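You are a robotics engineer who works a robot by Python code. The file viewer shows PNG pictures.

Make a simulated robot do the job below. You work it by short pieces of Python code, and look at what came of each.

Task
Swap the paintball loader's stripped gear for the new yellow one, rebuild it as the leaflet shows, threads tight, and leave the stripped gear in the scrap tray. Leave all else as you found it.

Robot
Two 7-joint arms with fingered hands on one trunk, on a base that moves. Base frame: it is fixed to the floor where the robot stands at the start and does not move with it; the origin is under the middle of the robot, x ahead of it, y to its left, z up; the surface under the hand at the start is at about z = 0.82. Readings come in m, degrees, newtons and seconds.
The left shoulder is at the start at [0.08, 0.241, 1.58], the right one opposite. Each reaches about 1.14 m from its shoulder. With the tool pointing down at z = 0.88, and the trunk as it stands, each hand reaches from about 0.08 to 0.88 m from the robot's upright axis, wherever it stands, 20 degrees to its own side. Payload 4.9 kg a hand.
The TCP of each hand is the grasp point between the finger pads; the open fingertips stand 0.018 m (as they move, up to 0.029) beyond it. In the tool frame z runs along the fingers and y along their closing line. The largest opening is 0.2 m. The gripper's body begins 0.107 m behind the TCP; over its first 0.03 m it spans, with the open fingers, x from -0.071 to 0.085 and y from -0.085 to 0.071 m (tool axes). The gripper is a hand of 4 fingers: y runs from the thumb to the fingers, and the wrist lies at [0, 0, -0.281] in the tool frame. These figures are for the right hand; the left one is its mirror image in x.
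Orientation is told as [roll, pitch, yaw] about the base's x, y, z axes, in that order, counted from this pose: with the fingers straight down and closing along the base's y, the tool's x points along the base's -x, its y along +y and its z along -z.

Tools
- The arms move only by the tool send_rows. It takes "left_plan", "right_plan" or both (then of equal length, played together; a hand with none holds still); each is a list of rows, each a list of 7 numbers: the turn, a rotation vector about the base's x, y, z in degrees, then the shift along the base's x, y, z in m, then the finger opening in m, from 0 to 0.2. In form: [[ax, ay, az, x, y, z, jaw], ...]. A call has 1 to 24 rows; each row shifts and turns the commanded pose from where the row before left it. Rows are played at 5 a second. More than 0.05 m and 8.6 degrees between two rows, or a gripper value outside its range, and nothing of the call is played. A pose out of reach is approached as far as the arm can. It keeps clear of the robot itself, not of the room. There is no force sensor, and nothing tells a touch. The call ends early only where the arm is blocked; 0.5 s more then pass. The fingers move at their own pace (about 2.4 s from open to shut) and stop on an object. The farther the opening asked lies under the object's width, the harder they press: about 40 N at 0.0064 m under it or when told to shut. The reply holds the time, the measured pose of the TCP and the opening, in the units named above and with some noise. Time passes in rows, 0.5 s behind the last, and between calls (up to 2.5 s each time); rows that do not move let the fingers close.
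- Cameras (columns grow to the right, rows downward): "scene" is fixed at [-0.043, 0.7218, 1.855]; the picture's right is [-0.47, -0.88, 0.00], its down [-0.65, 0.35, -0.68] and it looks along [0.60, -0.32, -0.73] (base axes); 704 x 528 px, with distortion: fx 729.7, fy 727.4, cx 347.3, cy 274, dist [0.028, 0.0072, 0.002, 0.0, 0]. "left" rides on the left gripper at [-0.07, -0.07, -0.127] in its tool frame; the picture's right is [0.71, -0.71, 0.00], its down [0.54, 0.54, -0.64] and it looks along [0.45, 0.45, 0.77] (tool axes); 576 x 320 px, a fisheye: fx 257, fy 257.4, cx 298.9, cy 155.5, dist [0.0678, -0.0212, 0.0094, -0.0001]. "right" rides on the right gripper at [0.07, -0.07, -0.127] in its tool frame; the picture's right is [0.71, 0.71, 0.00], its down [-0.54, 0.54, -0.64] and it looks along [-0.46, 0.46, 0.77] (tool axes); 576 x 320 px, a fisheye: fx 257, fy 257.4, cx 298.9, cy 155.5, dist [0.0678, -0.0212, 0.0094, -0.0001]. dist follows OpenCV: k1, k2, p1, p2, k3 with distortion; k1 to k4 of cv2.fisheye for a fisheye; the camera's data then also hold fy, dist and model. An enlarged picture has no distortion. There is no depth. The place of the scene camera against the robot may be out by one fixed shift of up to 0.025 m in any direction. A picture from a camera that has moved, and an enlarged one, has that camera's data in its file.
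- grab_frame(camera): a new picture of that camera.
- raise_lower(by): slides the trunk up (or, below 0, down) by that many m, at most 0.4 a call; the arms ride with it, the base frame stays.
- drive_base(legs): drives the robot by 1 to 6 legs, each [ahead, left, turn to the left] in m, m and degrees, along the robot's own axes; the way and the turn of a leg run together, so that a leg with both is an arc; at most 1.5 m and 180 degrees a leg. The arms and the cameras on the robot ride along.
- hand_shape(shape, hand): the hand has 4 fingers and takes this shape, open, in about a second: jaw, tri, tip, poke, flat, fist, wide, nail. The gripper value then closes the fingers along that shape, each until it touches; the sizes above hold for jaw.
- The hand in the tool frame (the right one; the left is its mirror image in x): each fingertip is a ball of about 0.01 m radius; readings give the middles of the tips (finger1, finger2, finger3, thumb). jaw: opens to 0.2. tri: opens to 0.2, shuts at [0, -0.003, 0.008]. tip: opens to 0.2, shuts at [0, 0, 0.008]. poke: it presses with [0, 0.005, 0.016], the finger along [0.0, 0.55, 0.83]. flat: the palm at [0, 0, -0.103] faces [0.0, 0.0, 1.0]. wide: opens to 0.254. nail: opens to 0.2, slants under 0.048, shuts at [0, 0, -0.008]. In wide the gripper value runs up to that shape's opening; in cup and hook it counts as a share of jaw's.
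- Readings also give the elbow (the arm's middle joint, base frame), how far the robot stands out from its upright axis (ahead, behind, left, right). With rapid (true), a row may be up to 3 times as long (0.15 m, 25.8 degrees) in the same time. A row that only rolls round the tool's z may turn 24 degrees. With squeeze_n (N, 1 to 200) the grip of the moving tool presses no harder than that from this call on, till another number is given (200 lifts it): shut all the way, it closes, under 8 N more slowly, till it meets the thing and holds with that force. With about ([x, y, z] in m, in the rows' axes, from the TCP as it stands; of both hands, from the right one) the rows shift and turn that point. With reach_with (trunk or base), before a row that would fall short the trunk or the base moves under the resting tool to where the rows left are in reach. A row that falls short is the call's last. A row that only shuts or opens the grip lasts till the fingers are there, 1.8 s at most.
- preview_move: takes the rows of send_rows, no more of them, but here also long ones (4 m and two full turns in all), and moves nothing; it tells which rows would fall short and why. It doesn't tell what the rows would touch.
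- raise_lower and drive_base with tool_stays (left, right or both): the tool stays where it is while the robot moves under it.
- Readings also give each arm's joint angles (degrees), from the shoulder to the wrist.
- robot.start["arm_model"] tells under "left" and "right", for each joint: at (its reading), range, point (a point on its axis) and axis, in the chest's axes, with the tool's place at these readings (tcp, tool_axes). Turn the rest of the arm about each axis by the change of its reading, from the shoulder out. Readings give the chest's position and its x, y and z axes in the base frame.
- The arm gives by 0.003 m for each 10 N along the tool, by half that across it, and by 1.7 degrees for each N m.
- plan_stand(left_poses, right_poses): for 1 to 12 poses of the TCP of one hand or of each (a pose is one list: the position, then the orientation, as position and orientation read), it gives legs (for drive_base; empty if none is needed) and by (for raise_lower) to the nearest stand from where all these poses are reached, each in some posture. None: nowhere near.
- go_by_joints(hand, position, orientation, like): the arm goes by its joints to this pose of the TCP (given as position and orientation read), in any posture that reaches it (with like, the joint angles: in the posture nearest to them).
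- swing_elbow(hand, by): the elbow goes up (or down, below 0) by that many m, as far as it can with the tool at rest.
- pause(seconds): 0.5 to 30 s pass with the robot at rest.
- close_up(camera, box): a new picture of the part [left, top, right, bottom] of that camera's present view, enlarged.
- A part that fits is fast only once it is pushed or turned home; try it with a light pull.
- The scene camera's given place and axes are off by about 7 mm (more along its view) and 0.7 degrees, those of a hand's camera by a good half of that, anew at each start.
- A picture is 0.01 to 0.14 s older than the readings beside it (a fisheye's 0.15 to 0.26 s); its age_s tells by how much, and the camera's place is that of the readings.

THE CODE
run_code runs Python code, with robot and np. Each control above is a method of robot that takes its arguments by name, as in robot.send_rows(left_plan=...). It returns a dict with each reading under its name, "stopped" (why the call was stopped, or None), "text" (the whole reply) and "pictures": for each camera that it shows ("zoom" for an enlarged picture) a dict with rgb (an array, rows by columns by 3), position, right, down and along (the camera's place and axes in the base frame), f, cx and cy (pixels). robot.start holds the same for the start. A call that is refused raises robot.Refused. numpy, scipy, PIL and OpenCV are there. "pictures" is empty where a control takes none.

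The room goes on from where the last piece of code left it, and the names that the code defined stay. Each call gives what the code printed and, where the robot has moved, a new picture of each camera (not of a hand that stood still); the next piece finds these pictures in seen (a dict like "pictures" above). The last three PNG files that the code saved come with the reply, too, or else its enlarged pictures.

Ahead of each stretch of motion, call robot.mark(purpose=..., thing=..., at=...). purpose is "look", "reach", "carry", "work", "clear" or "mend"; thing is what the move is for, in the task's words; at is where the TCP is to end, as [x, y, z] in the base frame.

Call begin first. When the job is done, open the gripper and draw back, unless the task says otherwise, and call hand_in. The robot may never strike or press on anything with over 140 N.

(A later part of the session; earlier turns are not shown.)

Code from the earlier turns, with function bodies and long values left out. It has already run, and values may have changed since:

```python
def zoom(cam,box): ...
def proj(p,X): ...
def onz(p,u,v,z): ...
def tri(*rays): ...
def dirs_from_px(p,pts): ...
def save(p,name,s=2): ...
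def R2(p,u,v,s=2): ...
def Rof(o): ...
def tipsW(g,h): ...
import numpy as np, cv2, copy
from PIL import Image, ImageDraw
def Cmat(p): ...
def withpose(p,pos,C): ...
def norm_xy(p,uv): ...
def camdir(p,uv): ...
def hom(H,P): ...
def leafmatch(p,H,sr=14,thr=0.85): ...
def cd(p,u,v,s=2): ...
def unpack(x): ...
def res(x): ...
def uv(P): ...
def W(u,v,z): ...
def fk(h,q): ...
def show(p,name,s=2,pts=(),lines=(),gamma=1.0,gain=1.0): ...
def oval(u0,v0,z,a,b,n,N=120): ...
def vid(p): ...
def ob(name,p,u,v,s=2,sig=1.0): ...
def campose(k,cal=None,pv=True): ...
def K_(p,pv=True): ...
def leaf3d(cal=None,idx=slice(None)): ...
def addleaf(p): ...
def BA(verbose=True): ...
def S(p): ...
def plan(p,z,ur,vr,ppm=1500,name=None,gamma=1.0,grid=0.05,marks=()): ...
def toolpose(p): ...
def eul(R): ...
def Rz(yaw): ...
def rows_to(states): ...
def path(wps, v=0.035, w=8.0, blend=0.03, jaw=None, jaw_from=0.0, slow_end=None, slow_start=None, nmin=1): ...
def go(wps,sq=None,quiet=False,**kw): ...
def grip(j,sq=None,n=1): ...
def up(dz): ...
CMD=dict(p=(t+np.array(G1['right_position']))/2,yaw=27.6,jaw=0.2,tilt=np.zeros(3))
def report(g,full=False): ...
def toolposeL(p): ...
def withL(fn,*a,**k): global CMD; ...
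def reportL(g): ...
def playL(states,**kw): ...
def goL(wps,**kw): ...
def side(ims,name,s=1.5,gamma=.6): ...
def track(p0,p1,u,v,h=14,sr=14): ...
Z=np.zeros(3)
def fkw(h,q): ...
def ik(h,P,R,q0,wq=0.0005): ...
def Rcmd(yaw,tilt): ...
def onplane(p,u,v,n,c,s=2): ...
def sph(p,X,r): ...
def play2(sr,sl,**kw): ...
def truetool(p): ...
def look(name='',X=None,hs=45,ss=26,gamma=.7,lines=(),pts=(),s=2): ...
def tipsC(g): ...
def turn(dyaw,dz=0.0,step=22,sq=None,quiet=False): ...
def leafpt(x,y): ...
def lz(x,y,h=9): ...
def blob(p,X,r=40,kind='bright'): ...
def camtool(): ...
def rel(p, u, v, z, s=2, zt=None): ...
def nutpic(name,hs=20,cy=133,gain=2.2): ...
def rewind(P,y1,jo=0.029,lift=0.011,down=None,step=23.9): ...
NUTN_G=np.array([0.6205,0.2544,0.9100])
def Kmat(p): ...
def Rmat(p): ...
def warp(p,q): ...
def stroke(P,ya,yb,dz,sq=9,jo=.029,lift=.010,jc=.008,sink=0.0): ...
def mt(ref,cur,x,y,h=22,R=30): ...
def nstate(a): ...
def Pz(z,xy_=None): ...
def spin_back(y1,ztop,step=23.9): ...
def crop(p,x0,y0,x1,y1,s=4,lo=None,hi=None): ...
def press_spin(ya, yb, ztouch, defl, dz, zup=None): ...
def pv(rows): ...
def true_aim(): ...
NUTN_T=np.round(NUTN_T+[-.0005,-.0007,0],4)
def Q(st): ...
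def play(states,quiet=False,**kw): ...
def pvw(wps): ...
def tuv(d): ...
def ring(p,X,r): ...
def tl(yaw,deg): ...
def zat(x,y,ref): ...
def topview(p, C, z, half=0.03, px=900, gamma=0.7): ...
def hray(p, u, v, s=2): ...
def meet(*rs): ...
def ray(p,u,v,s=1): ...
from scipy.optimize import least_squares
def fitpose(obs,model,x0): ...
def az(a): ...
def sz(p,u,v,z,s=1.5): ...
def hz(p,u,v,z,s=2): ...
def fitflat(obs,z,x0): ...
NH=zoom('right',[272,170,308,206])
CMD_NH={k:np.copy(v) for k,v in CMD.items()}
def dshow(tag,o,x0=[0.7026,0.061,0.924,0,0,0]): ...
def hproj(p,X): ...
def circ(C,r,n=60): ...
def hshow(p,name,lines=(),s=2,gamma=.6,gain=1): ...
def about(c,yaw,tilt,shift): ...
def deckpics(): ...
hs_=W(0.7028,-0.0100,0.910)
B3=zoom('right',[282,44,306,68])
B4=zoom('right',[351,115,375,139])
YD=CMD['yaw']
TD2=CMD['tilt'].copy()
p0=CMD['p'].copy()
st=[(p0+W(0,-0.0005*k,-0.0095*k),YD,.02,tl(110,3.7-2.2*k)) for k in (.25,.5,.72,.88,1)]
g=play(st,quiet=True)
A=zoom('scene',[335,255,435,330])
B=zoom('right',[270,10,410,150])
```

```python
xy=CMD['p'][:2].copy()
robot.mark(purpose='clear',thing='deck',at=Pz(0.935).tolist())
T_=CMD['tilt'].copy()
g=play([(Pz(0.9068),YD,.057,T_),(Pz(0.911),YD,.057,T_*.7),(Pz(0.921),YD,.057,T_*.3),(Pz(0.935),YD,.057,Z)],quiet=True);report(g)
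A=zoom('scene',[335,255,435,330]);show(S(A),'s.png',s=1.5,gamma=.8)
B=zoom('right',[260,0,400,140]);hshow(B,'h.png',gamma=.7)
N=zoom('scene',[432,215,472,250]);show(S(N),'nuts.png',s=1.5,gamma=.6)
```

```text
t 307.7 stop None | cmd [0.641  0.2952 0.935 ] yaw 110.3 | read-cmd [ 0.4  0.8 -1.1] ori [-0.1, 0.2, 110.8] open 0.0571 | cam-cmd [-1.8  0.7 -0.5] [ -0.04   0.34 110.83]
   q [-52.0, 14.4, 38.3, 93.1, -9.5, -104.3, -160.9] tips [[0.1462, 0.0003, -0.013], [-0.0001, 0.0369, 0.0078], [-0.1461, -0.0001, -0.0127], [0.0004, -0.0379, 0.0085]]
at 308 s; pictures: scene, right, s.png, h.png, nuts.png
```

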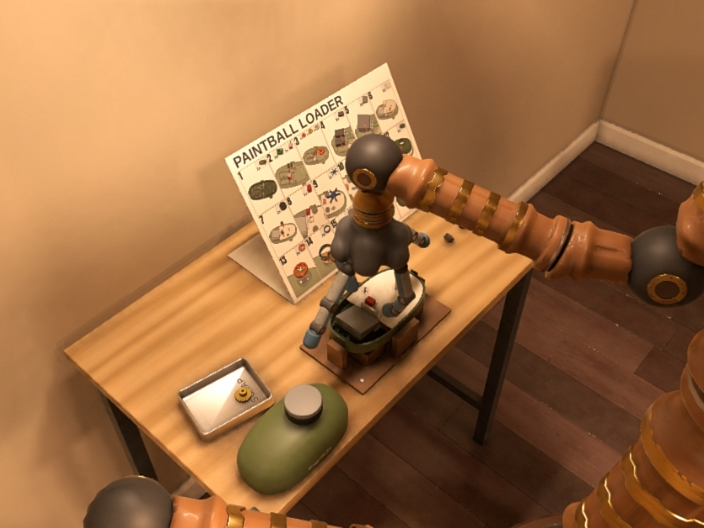

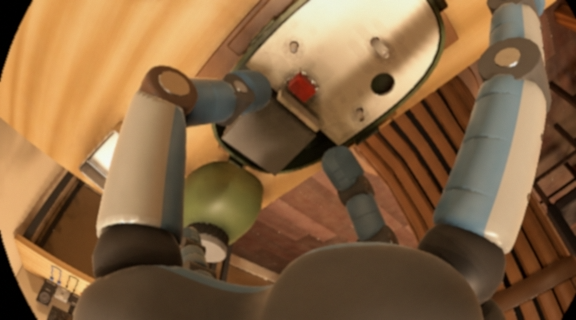

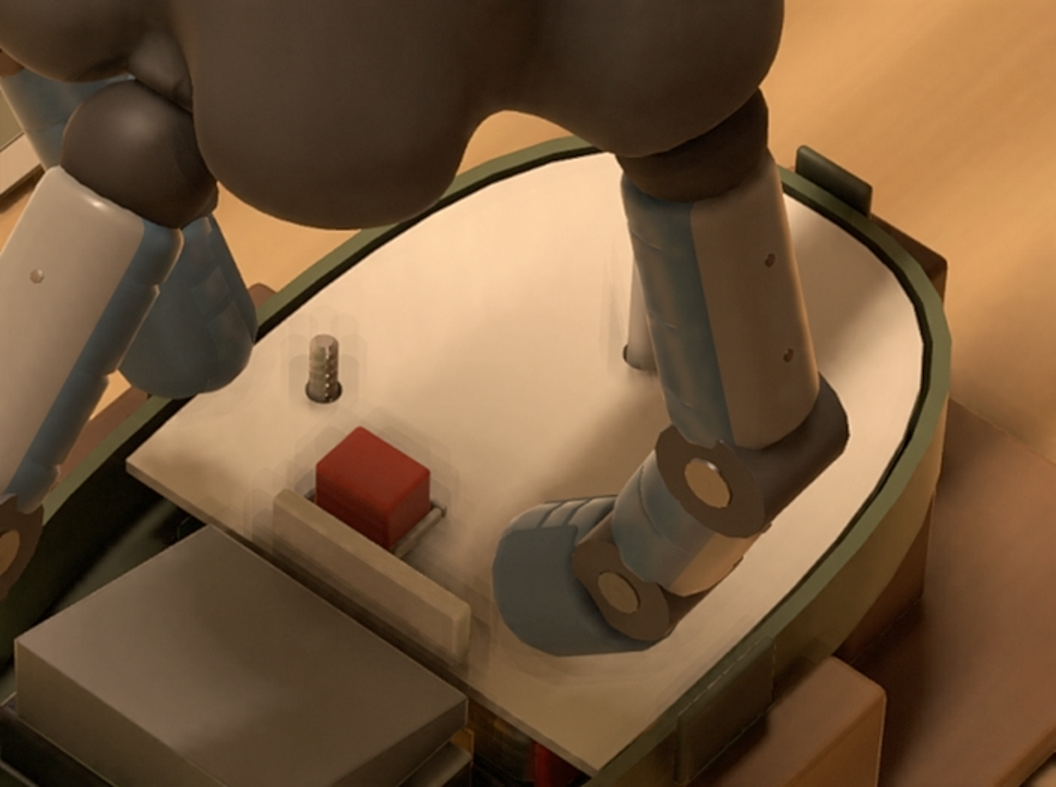

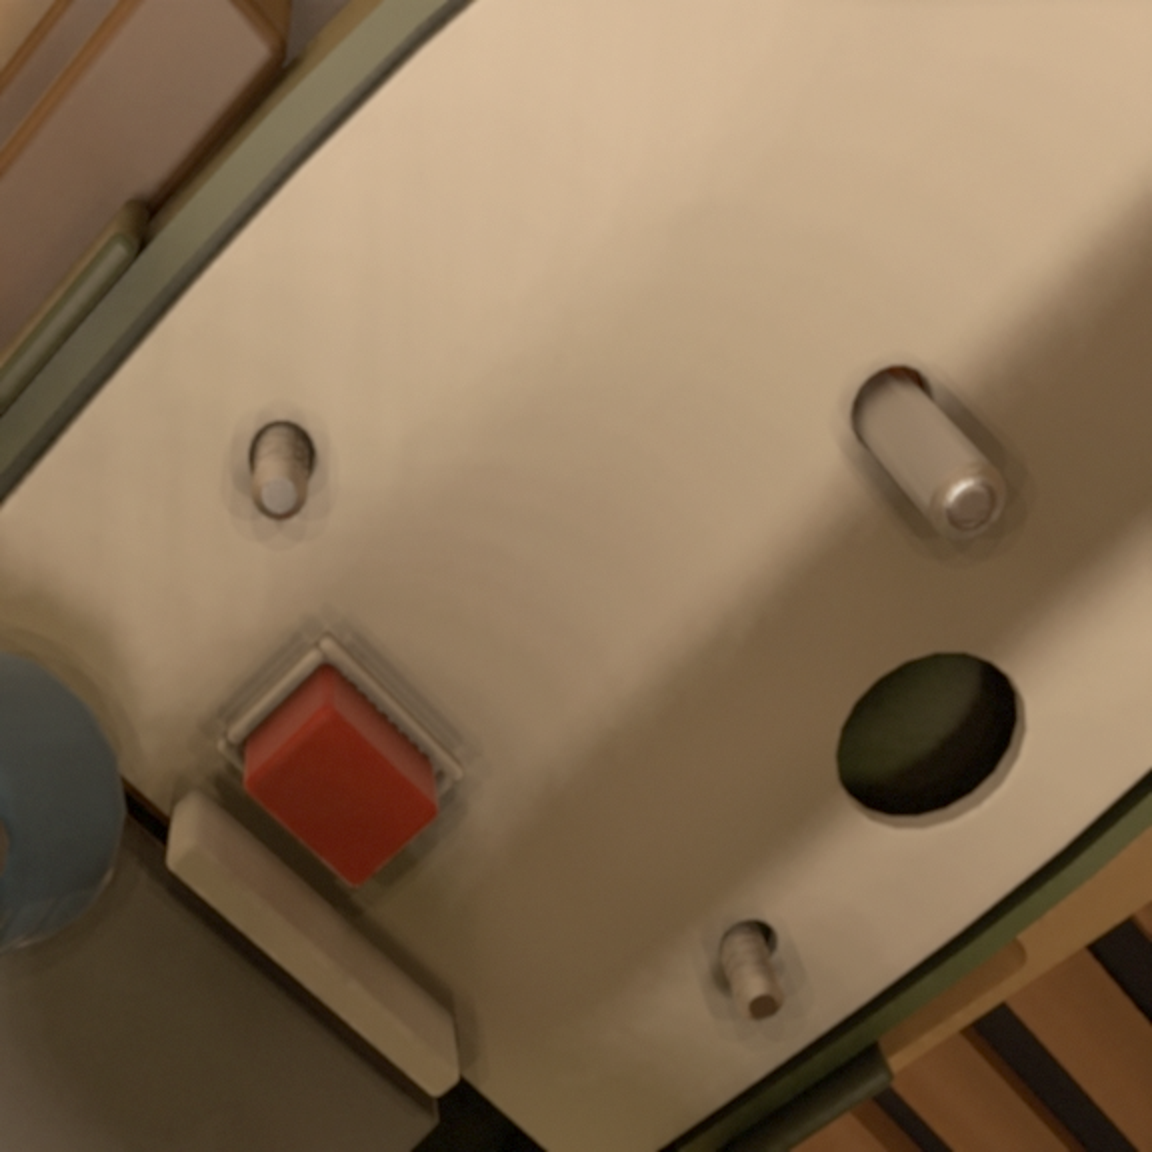

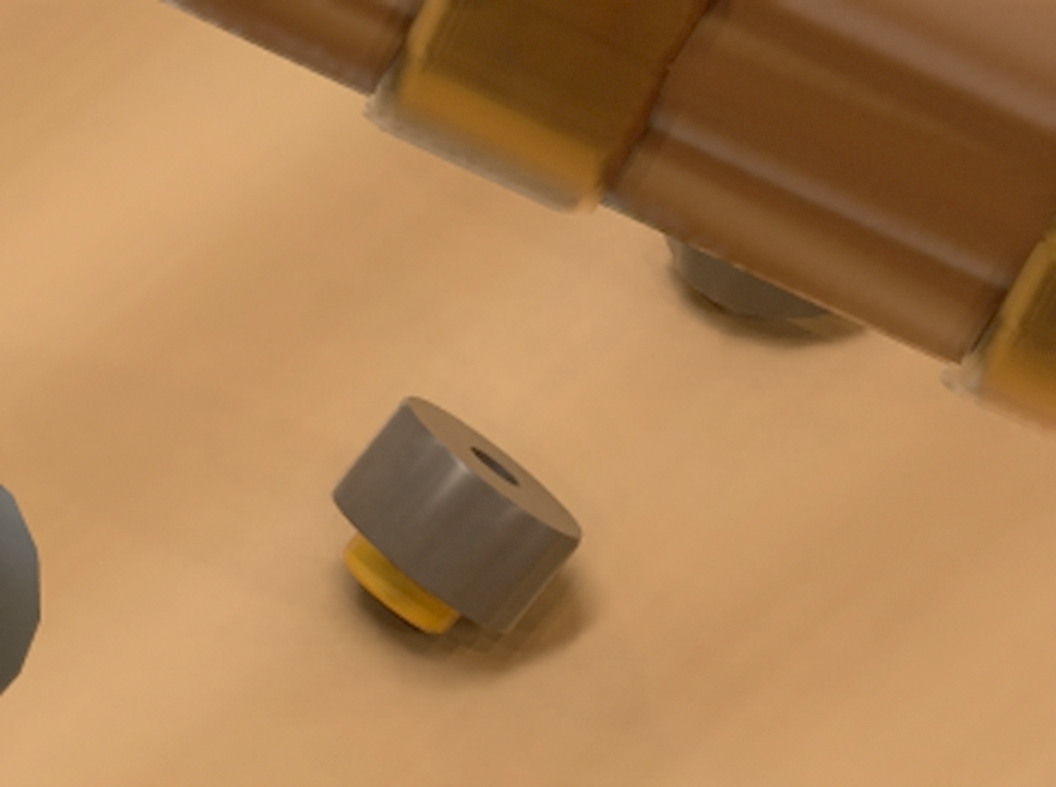

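```python
LD3=A
print('far stud',uv(meet(ray(S(A),324,341,1.5),hray(B,278,496,2))[0]),uv(hz(B,278,496,0.898)),uv(sz(A,324,341,0.898)))
print('near stud',uv(hz(B,763,1005,0.898)),'shaft',uv(hz(B,968,504,0.912)))
print('NUTN_G',NUTN_G,uv(NUTN_G),'NUTN_T',NUTN_T,uv(NUTN_T))
# tipped nut: fit top-face circle
keep={k:np.copy(v) for k,v in CMD.items()}
CMD.update({k:(float(v) if np.ndim(v)==0 else v) for k,v in CMD_NH.items()})
hr=[hray(NH,*p,1.5) for p in [(345,370),(305,385),(289,440),(305,510),(345,575),(395,612),(440,620),(472,595),(482,545),(468,480),(432,418),(390,383)]]
hr0=hray(NH,385,497,1.5)
CMD.update({k:(float(v) if np.ndim(v)==0 else v) for k,v in keep.items()})
sr=[ray(S(N),*p,1.5) for p in [(408,397),(412,415),(440,448),(478,478),(520,510),(560,532),(580,537),(570,515),(530,472),(480,432),(440,407)]]
sr0=ray(S(N),495,466,1.5)
def nutres(x,rs,r0):
    c=W(x[0],x[1],x[2]);n=np.sin(np.radians(x[3]))*az(x[4])+[0,0,np.cos(np.radians(x[3]))];out=[]
    for o,d in rs: X=o+d*((c-o)@n)/(d@n);out.append((np.linalg.norm(X-c)-0.0105)*1000*abs(d@n))
    for o,d in r0: out+=list((np.eye(3)-np.outer(d,d))@(c-o)*1000)
    return np.array(out)
for rs,r0 in ((hr,[hr0]),(sr,[sr0]),(hr+sr,[hr0,sr0])):
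    r=least_squares(lambda x:np.r_[nutres(x,rs,r0),(x[2]-0.8335)*1000],[0.743,-0.235,0.833,42,-90],x_scale=[.001]*3+[1,1]);print(np.round(r.x,4),np.abs(r.fun).max())
```

```text
far stud [0.7389 0.0324 0.8998] [0.7389 0.0331 0.898 ] [0.7396 0.0308 0.898 ]
near stud [0.6651 0.0327 0.898 ] shaft [ 0.7022 -0.0101  0.912 ]
NUTN_G [0.6205 0.2544 0.91  ] [0.6699 0.0303 0.91  ] NUTN_T [ 0.797  -0.0179  0.8378] [ 0.7443 -0.2855  0.8378]
[   0.7376   -0.2342    0.8335   45.9092 -103.4961] 0.358840050505507
[   0.742    -0.2331    0.8335   43.3567 -106.4431] 0.16883275917983437
[   0.7406   -0.2341    0.832    43.8751 -104.5634] 1.5756464291032872
at 308 s; pictures: none, as the robot has not moved
```

```python
NTG=np.array([NUTN_T[0],NUTN_T[1],0.8418]);YN=64.7
robot.mark(purpose='reach',thing='thumb nut',at=NTG.tolist())
g=robot.hand_shape(shape='jaw',hand='right');CMD['jaw']=0.2;print(g['stopped'],g['right_fingertips'])
u0,v0,_=uv(NTG)
wps=[(W(0.708,0.02,0.958),104),(W(0.735,-0.20,0.935),72),(W(u0,v0,0.885),YN),(W(u0,v0,0.862),YN)]
st=path(wps,v=.04,w=8,blend=.03,jaw=0.032,jaw_from=0.0)
for s in st: print(np.round(uv(s[0]),4),round(s[1],1),round(s[2],4))
g=play(st,squeeze_n=4,quiet=True);report(g)
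A,B=look('',X=W(u0,v0,0.835),ss=26)
```

```text
None [[0.1101, -0.0006, 0.008], [-0.0004, 0.1088, 0.0089], [-0.1099, -0.0001, 0.0084], [0.0002, -0.1092, 0.0081]]
[0.7051 0.0446 0.9445] 107.7 0.032
[0.7088 0.0136 0.9551] 103.1 0.032
[ 0.7133 -0.023   0.9535] 97.7 0.032
[ 0.7178 -0.0596  0.9497] 92.4 0.032
[ 0.7223 -0.0962  0.9458] 87.1 0.032
[ 0.7268 -0.1328  0.942 ] 81.8 0.032
[ 0.7312 -0.1694  0.9382] 76.5 0.032
[ 0.7355 -0.2051  0.9298] 71.8 0.032
[ 0.7391 -0.2378  0.9129] 68.8 0.032
[ 0.7424 -0.2679  0.895 ] 66.2 0.032
[ 0.7442 -0.2848  0.878 ] 64.8 0.032
[ 0.7443 -0.2855  0.862 ] 64.7 0.032
t 311.5 stop None | cmd [ 0.797  -0.0179  0.862 ] yaw 64.7 | read-cmd [ 0.2  0.4 -0.5] ori [0.2, 0.1, 65.2] open 0.0390 | cam-cmd [ 0.5 -0.   1.7] [ 0.14  0.18 65.21]
   q [-27.9, 14.4, 56.6, 86.6, -11.9, -94.6, -156.3] tips [[0.0236, -0.0008, 0.0068], [-0.0007, 0.0234, 0.0068], [-0.023, -0.0002, 0.0072], [-0.0005, -0.03, 0.0072]]
at 312 s; pictures: scene, right, s.png, h.png
```

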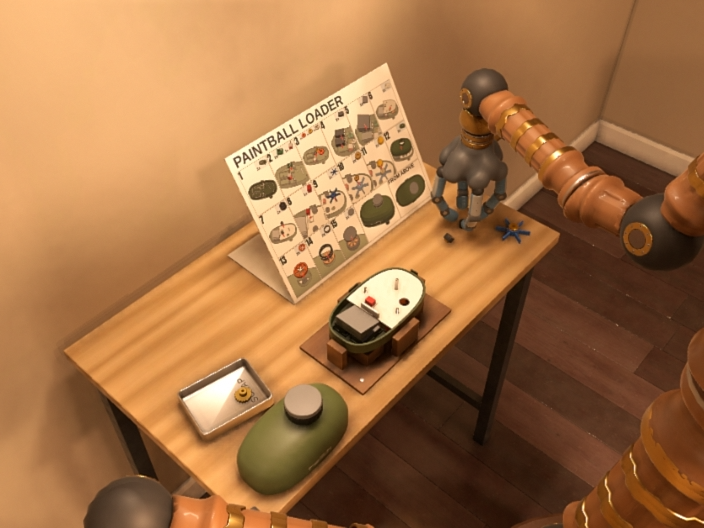

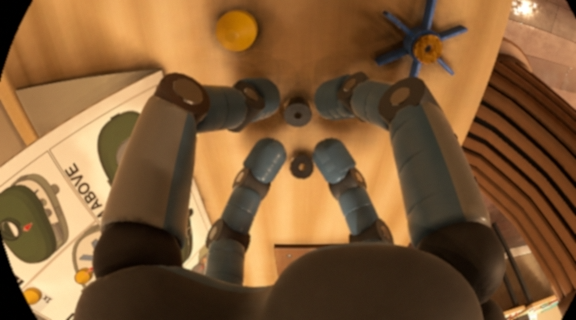

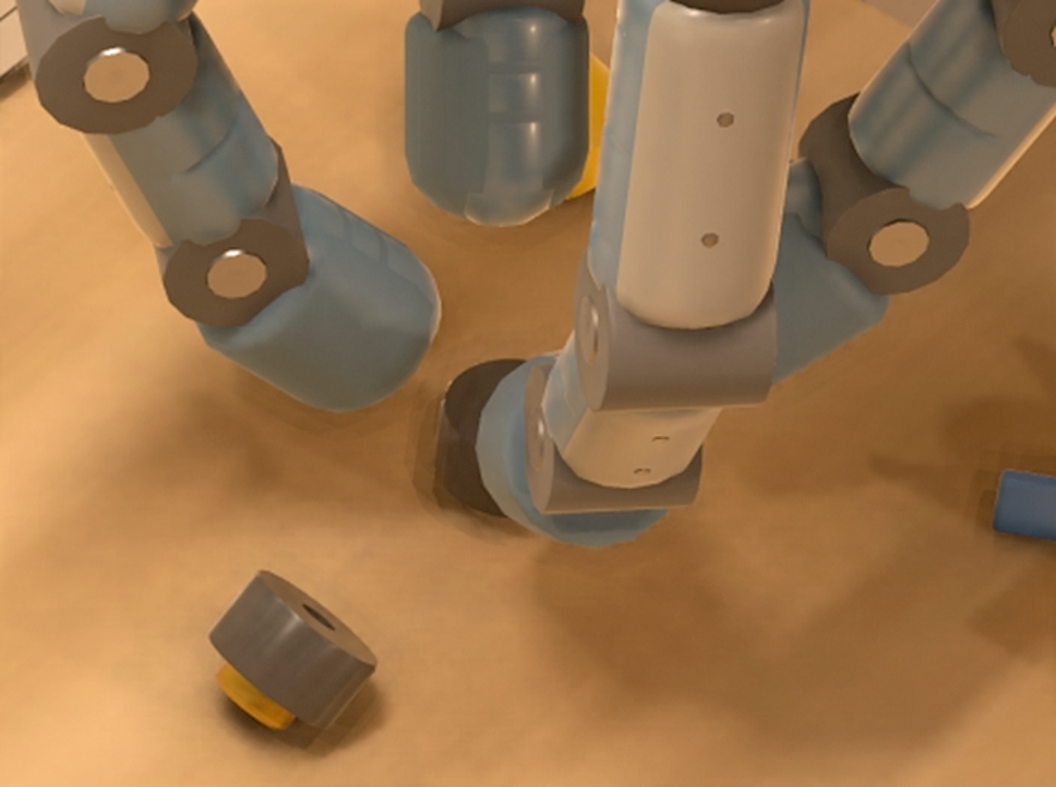

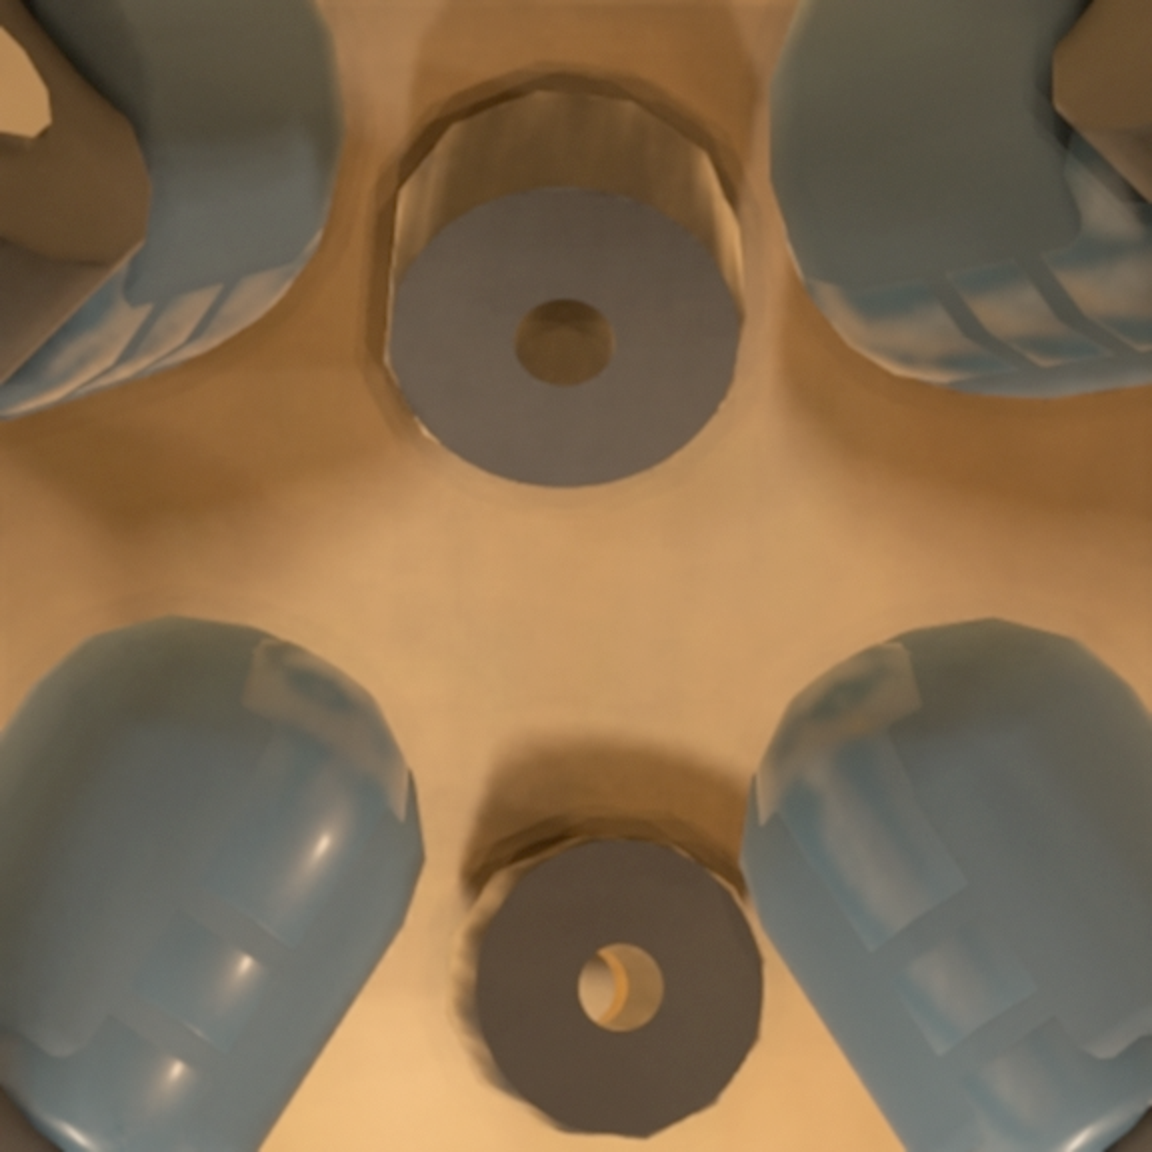

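```python
d=rel(B,564,342,0.8338);print(tuv(d))
RN_h3=hray(B,621,987,2);print('tipped top',uv(meet(RN_h3,hr0,sr0)[0]),uv(hz(B,621,987,0.832)),uv(meet(RN_h3,hr0)[0]))
NB0=B
xy=(CMD['p']+d)[:2]
robot.mark(purpose='reach',thing='thumb nut',at=Pz(0.8418).tolist())
g=play([(Pz(0.852),YN,.032,Z),(Pz(0.845),YN,.032,Z),(Pz(0.8418),YN,.032,Z),(Pz(0.8418),YN,.010,Z)],squeeze_n=4,quiet=True);report(g)
A,B=look('',X=Pz(0.835),ss=26)
```

```text
[ 1.4581 -1.0507]
tipped top [ 0.742  -0.2346  0.831 ] [ 0.7418 -0.2354  0.832 ] [ 0.7416 -0.2343  0.8304]
t 313.4 stop None | cmd [ 0.7987 -0.0184  0.8418] yaw 64.7 | read-cmd [-0.3 -1.1 -0.9] ori [0.1, 0.1, 65.2] open 0.0162 | cam-cmd [1.6 0.  0.4] [ 0.05  0.11 65.19]
   q [-26.9, 14.5, 56.2, 83.5, -12.0, -91.6, -156.3] tips [[0.017, -0.0005, 0.0079], [-0.0012, 0.018, 0.0082], [-0.0183, 0.0003, 0.0076], [-0.0007, -0.0174, 0.0077]]
at 313 s; pictures: scene, right, s.png, h.png
```

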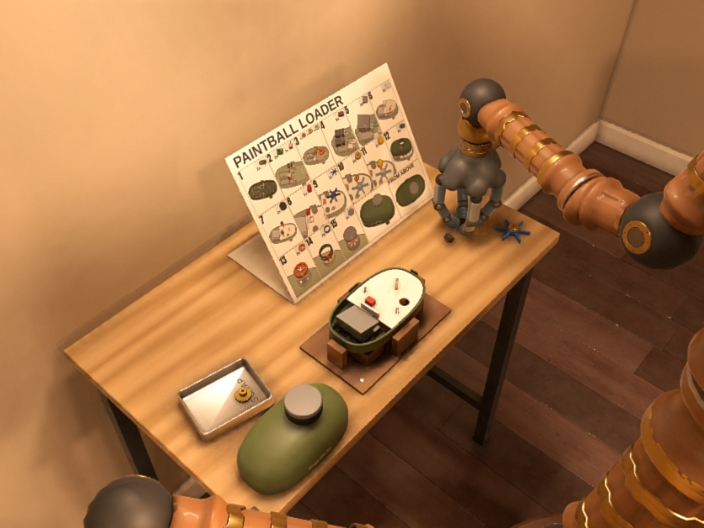

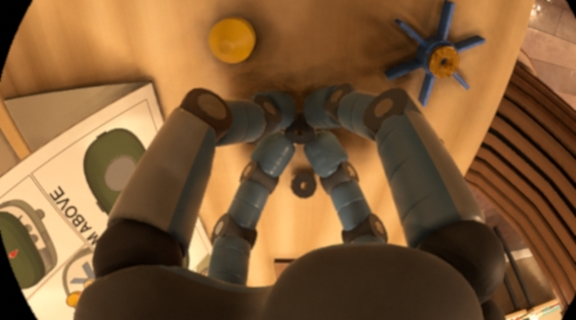

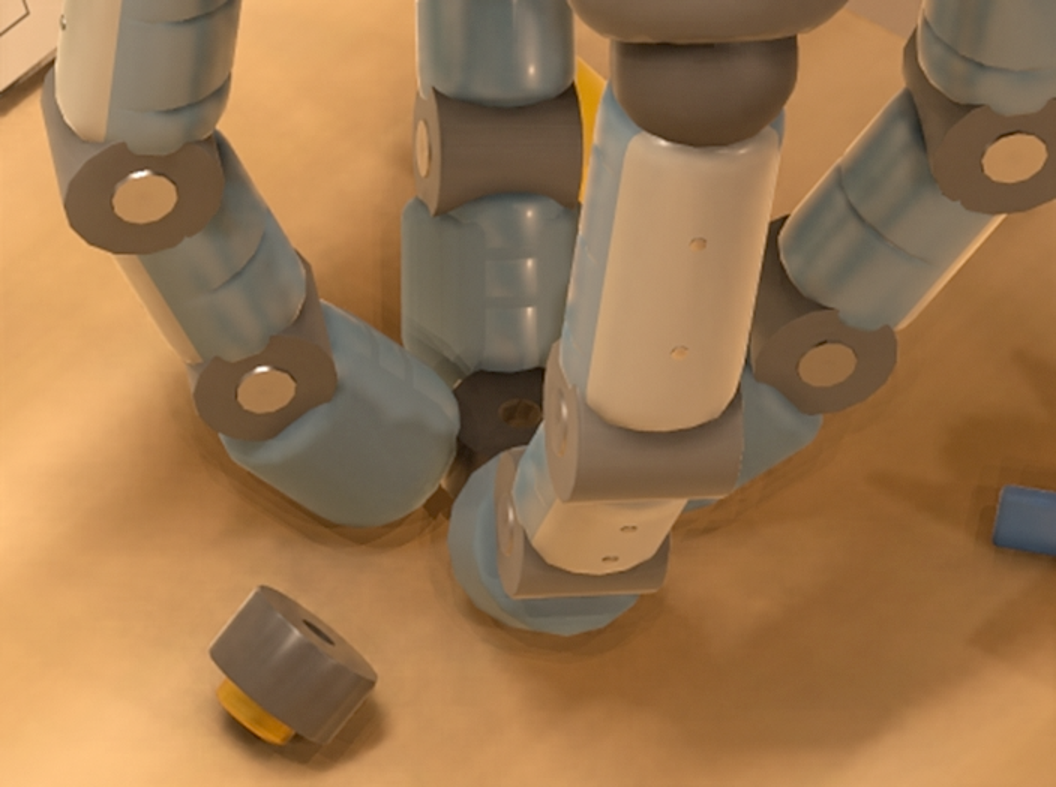

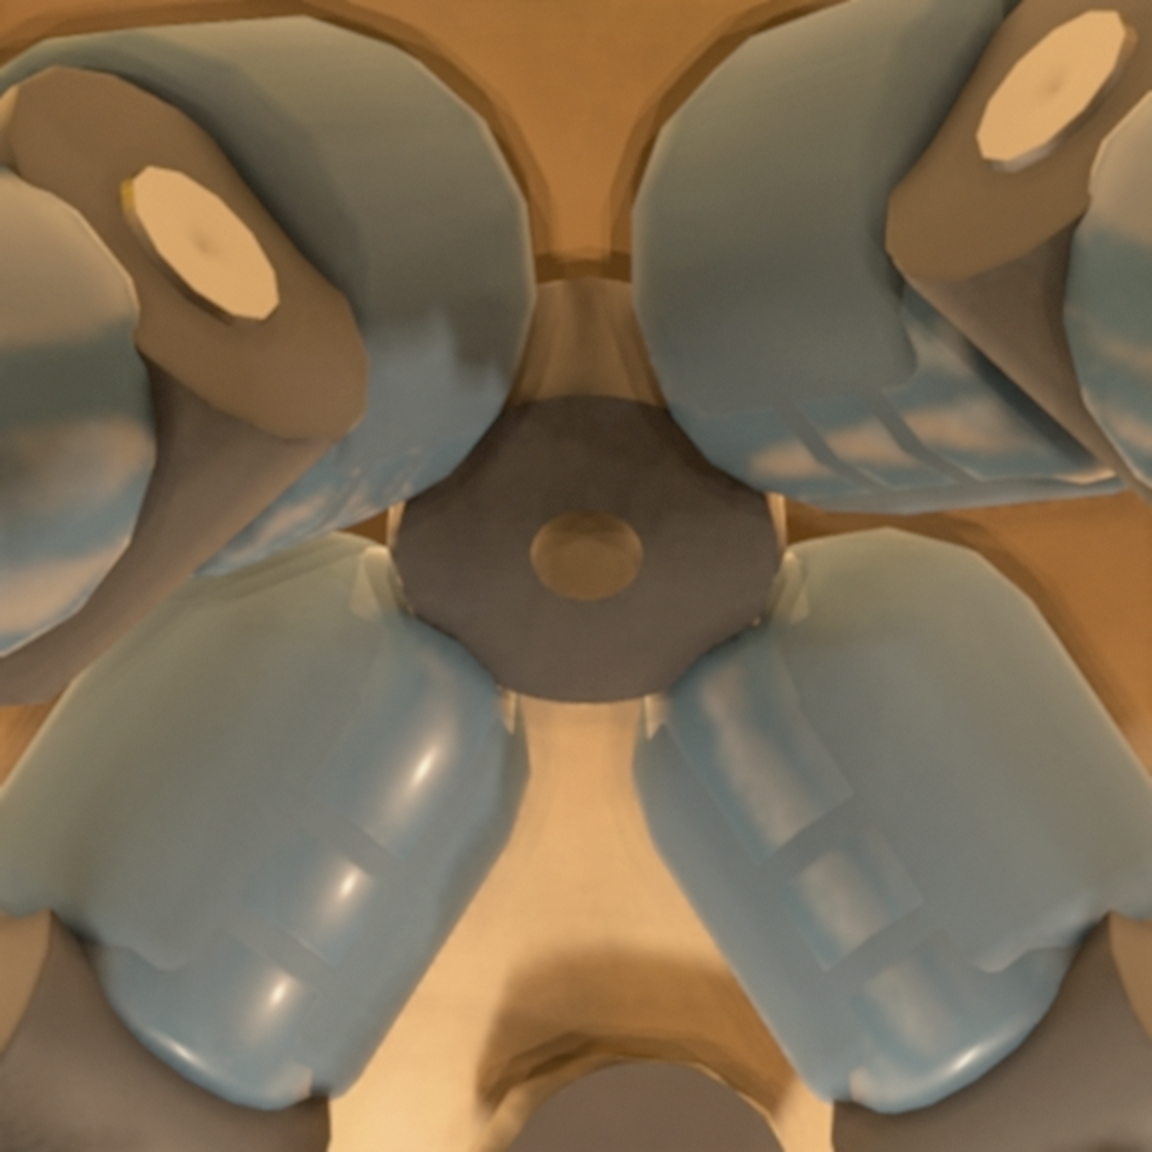

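```python
NB1=B
LD4=zoom('scene',[350,272,414,320]);show(S(LD4),'ld4.png',s=1.5,gamma=.8)
robot.mark(purpose='carry',thing='thumb nut',at=[0.619,0.2545,0.912])
g=play([(Pz(z),YN,.010,Z) for z in (0.8445,0.850,0.860,0.872)],quiet=True);report(g)
A,B=look('',X=Pz(0.86),ss=26)
```

```text
t 314.7 stop None | cmd [ 0.7987 -0.0184  0.872 ] yaw 64.7 | read-cmd [-1.2 -0.9  1.9] ori [0.1, 0.1, 65.2] open 0.0158 | cam-cmd [ 1.  -0.7  1.5] [-0.07  0.04 65.23]
   q [-28.4, 14.9, 57.5, 87.9, -12.5, -95.8, -157.0] tips [[0.0179, 0.0, 0.0085], [-0.0012, 0.018, 0.0082], [-0.0183, 0.0003, 0.0076], [-0.0007, -0.0174, 0.0077]]
at 315 s; pictures: scene, right, ld4.png, s.png, h.png
```

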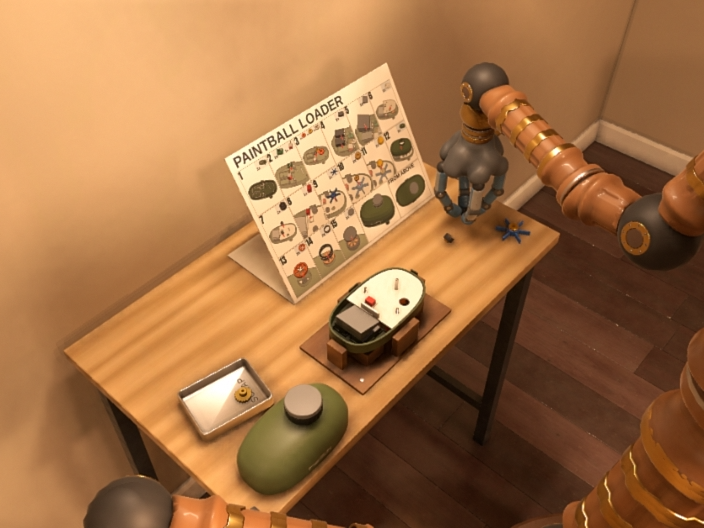

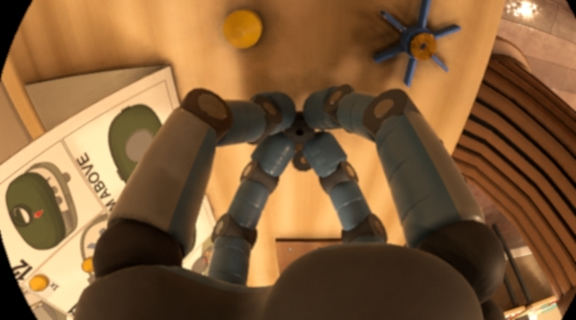

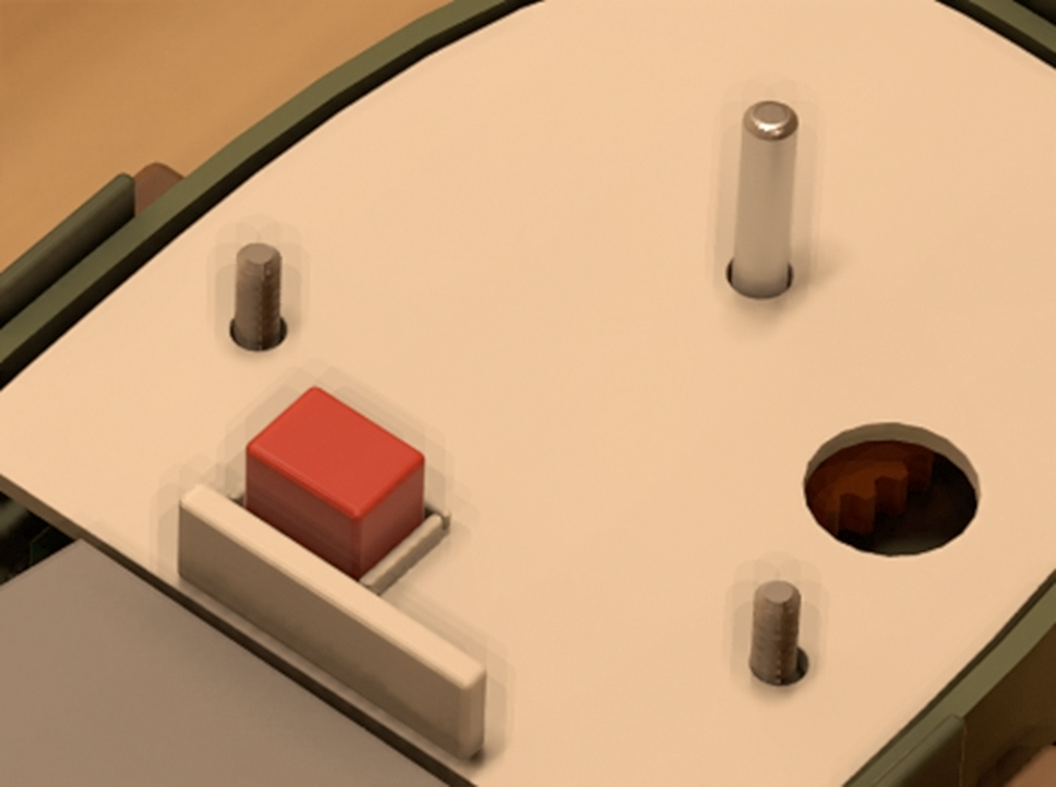

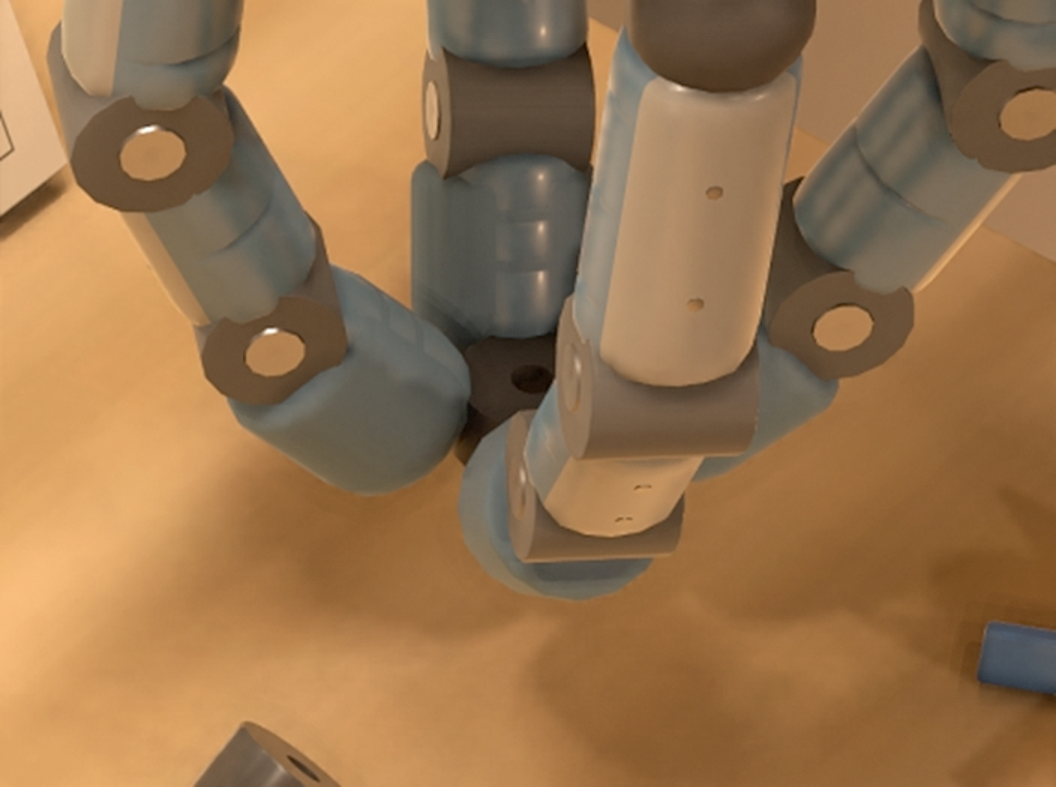

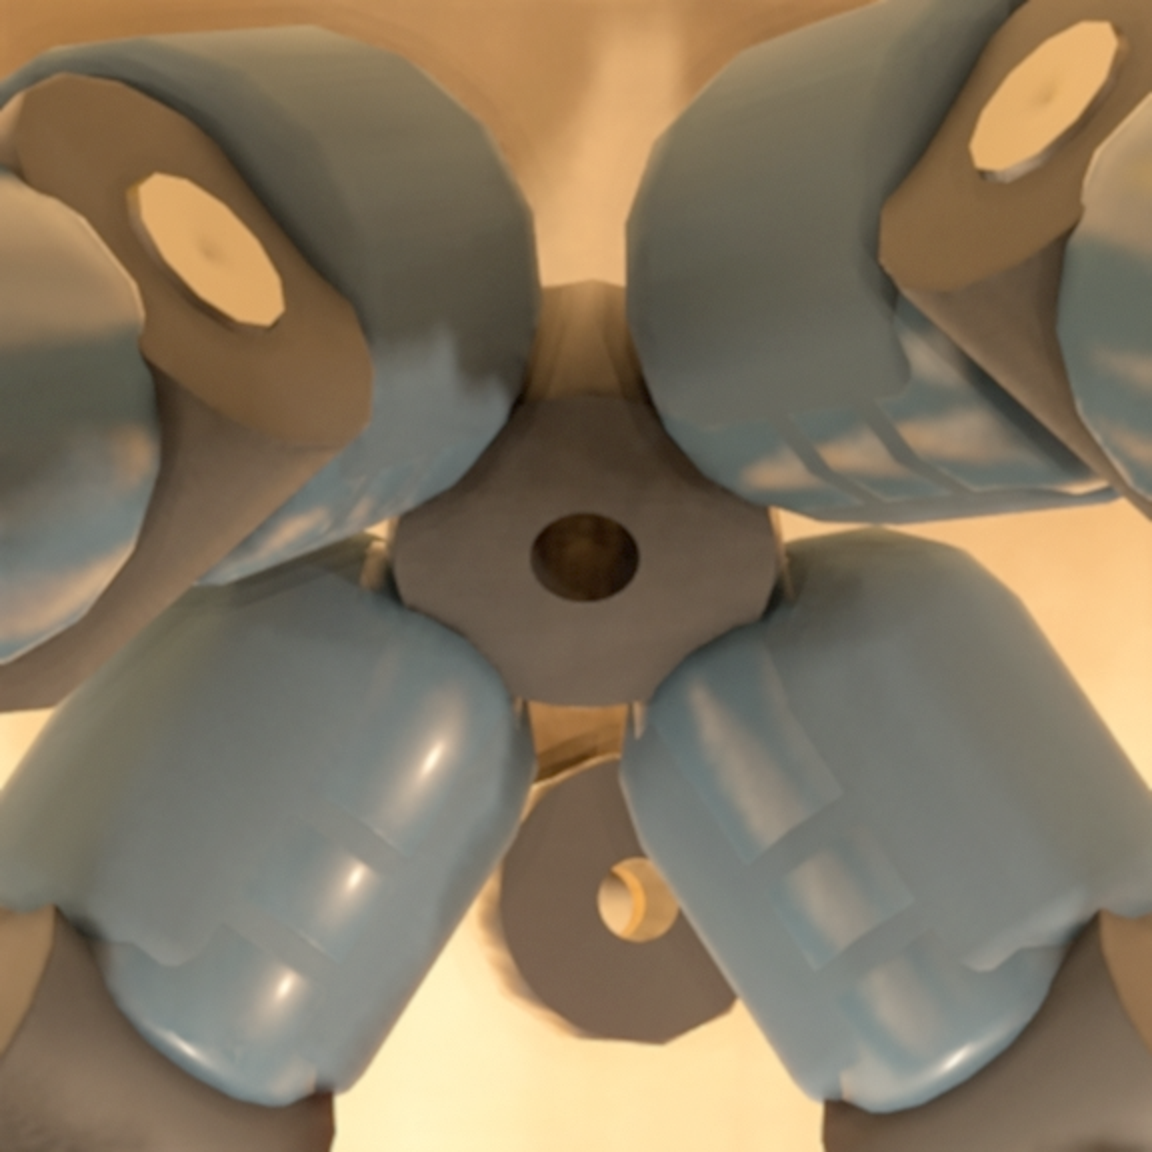

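```python
NB2=B
SN=sz(LD4,777,592,0.898);SF=sz(LD4,259,254,0.898);SH=sz(LD4,770,113,0.912);print(uv(SN),uv(SF),uv(SH))
us,vs,_=uv(SN)
wps=[(W(0.742,-0.27,0.915),68),(W(0.69,-0.08,0.958),97),(W(us,vs-0.008,0.958),111),(W(us,vs,0.944),112)]
st=path(wps,v=.035,w=8,blend=.03)
print(len(st),robot.preview_move(right_plan=rows_to(st))['text'][:60])
g=play(st,quiet=True);report(g)
A,B=look('',X=W(us,vs,0.915),ss=30,hs=50)
```

```text
[0.6679 0.0306 0.898 ] [0.7394 0.0308 0.898 ] [ 0.704  -0.0112  0.912 ]
12 every row is in reach
right fingertips at the last pose, as 
t 317.5 stop None | cmd [0.6185 0.254  0.944 ] yaw 112.0 | read-cmd [ 1.8 -1.4  0.7] ori [-0.2, 0.2, 112.2] open 0.0158 | cam-cmd [2.  0.1 1.9] [ -0.2    0.22 112.18]
   q [-51.7, 7.6, 35.9, 101.4, -5.0, -107.3, -159.9] tips [[0.0179, 0.0, 0.0085], [0.0003, 0.0184, 0.0089], [-0.0183, 0.0003, 0.0076], [-0.0007, -0.0174, 0.0077]]
at 317 s; pictures: scene, right, s.png, h.png
```

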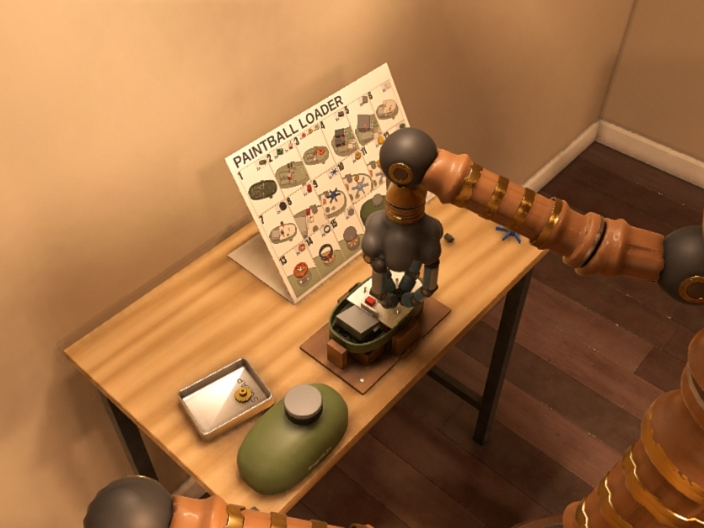

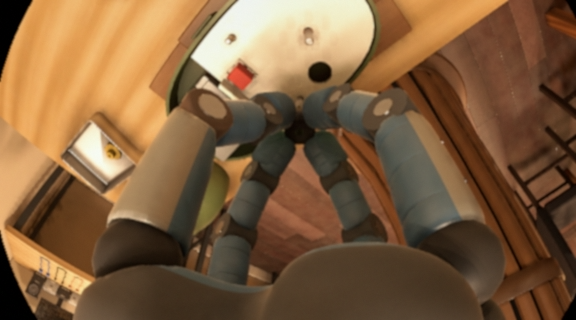

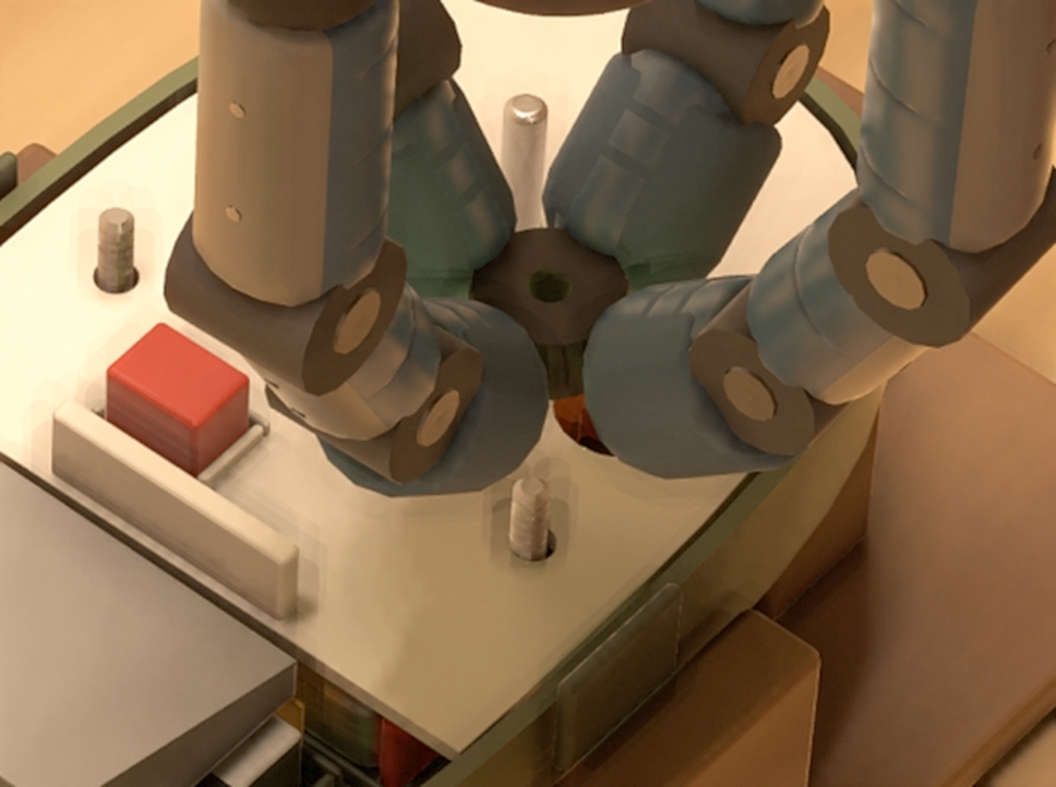

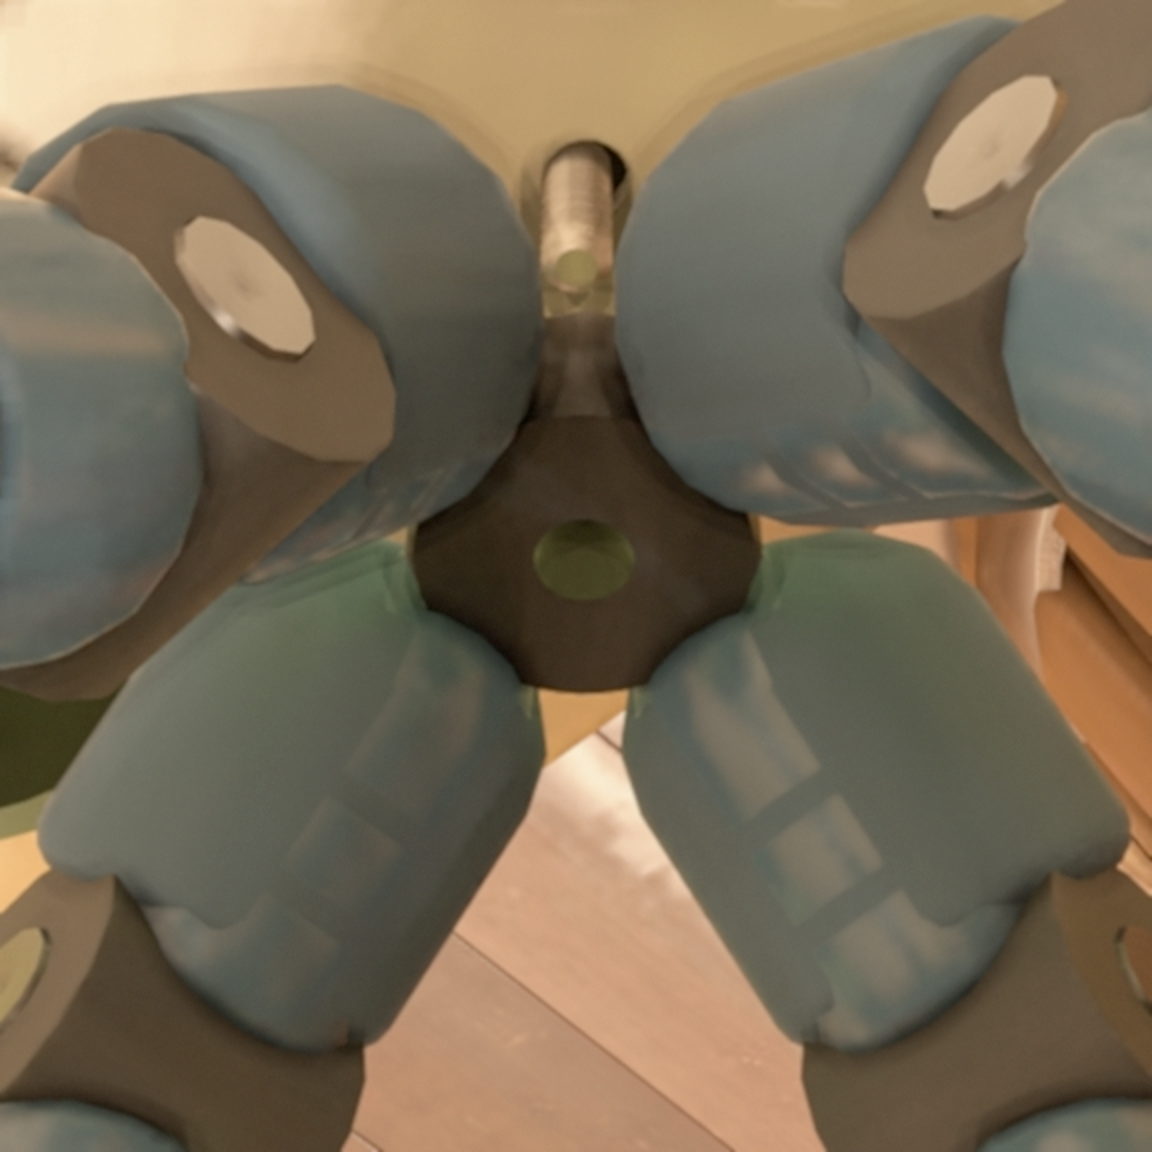

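```python
Xn,e=meet(ray(S(A),548,286,1.5),hray(B,584,560,2));print('nut',uv(Xn),e)
Xs,e=meet(ray(S(A),531,486,1.5),hray(B,575,268,2));print('stud',uv(Xs),e)
print('offset',tuv(Xs-Xn))
for z in (0.935,0.936,0.937): print(z,'hand',tuv(hz(B,575,268,0.898)-hz(B,584,560,z)),'scene',tuv(sz(A,531,486,0.898)-sz(A,548,286,z)))
```

```text
nut [0.6685 0.03   0.9365] 0.31118105319599565
stud [0.6675 0.0318 0.8995] 0.2962043062651282
offset [-0.9484  1.7696]
0.935 hand [-0.8156  1.6359] scene [-0.9623  1.8139]
0.936 hand [-1.3351  2.1098] scene [-0.4355  1.0896]
0.937 hand [-1.8546  2.5838] scene [0.0912 0.3653]
at 317 s; pictures: none, as the robot has not moved
```

```python
xy=(CMD['p']+W(-0.0009,0.0017,0))[:2]
robot.mark(purpose='carry',thing='thumb nut',at=Pz(0.9125).tolist())
g=play([(Pz(z),112,.010,Z) for z in (0.936,0.929,0.9245)],quiet=True);report(g)
A0_=A
A,B=look('',X=W(us,vs,0.915),ss=30,hs=50)
```

```text
t 318.4 stop None | cmd [0.6171 0.2553 0.9245] yaw 112.0 | read-cmd [ 0.  -0.1  0.2] ori [-0.1, 0.1, 112.2] open 0.0162 | cam-cmd [-0.4 -0.7  1.6] [ -0.17   0.19 112.23]
   q [-51.8, 7.0, 35.5, 99.3, -4.4, -104.7, -159.1] tips [[0.0179, 0.0, 0.0085], [0.0003, 0.0184, 0.0089], [-0.0183, 0.0003, 0.0076], [-0.0007, -0.0174, 0.0077]]
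at 318 s; pictures: scene, right, s.png, h.png
```

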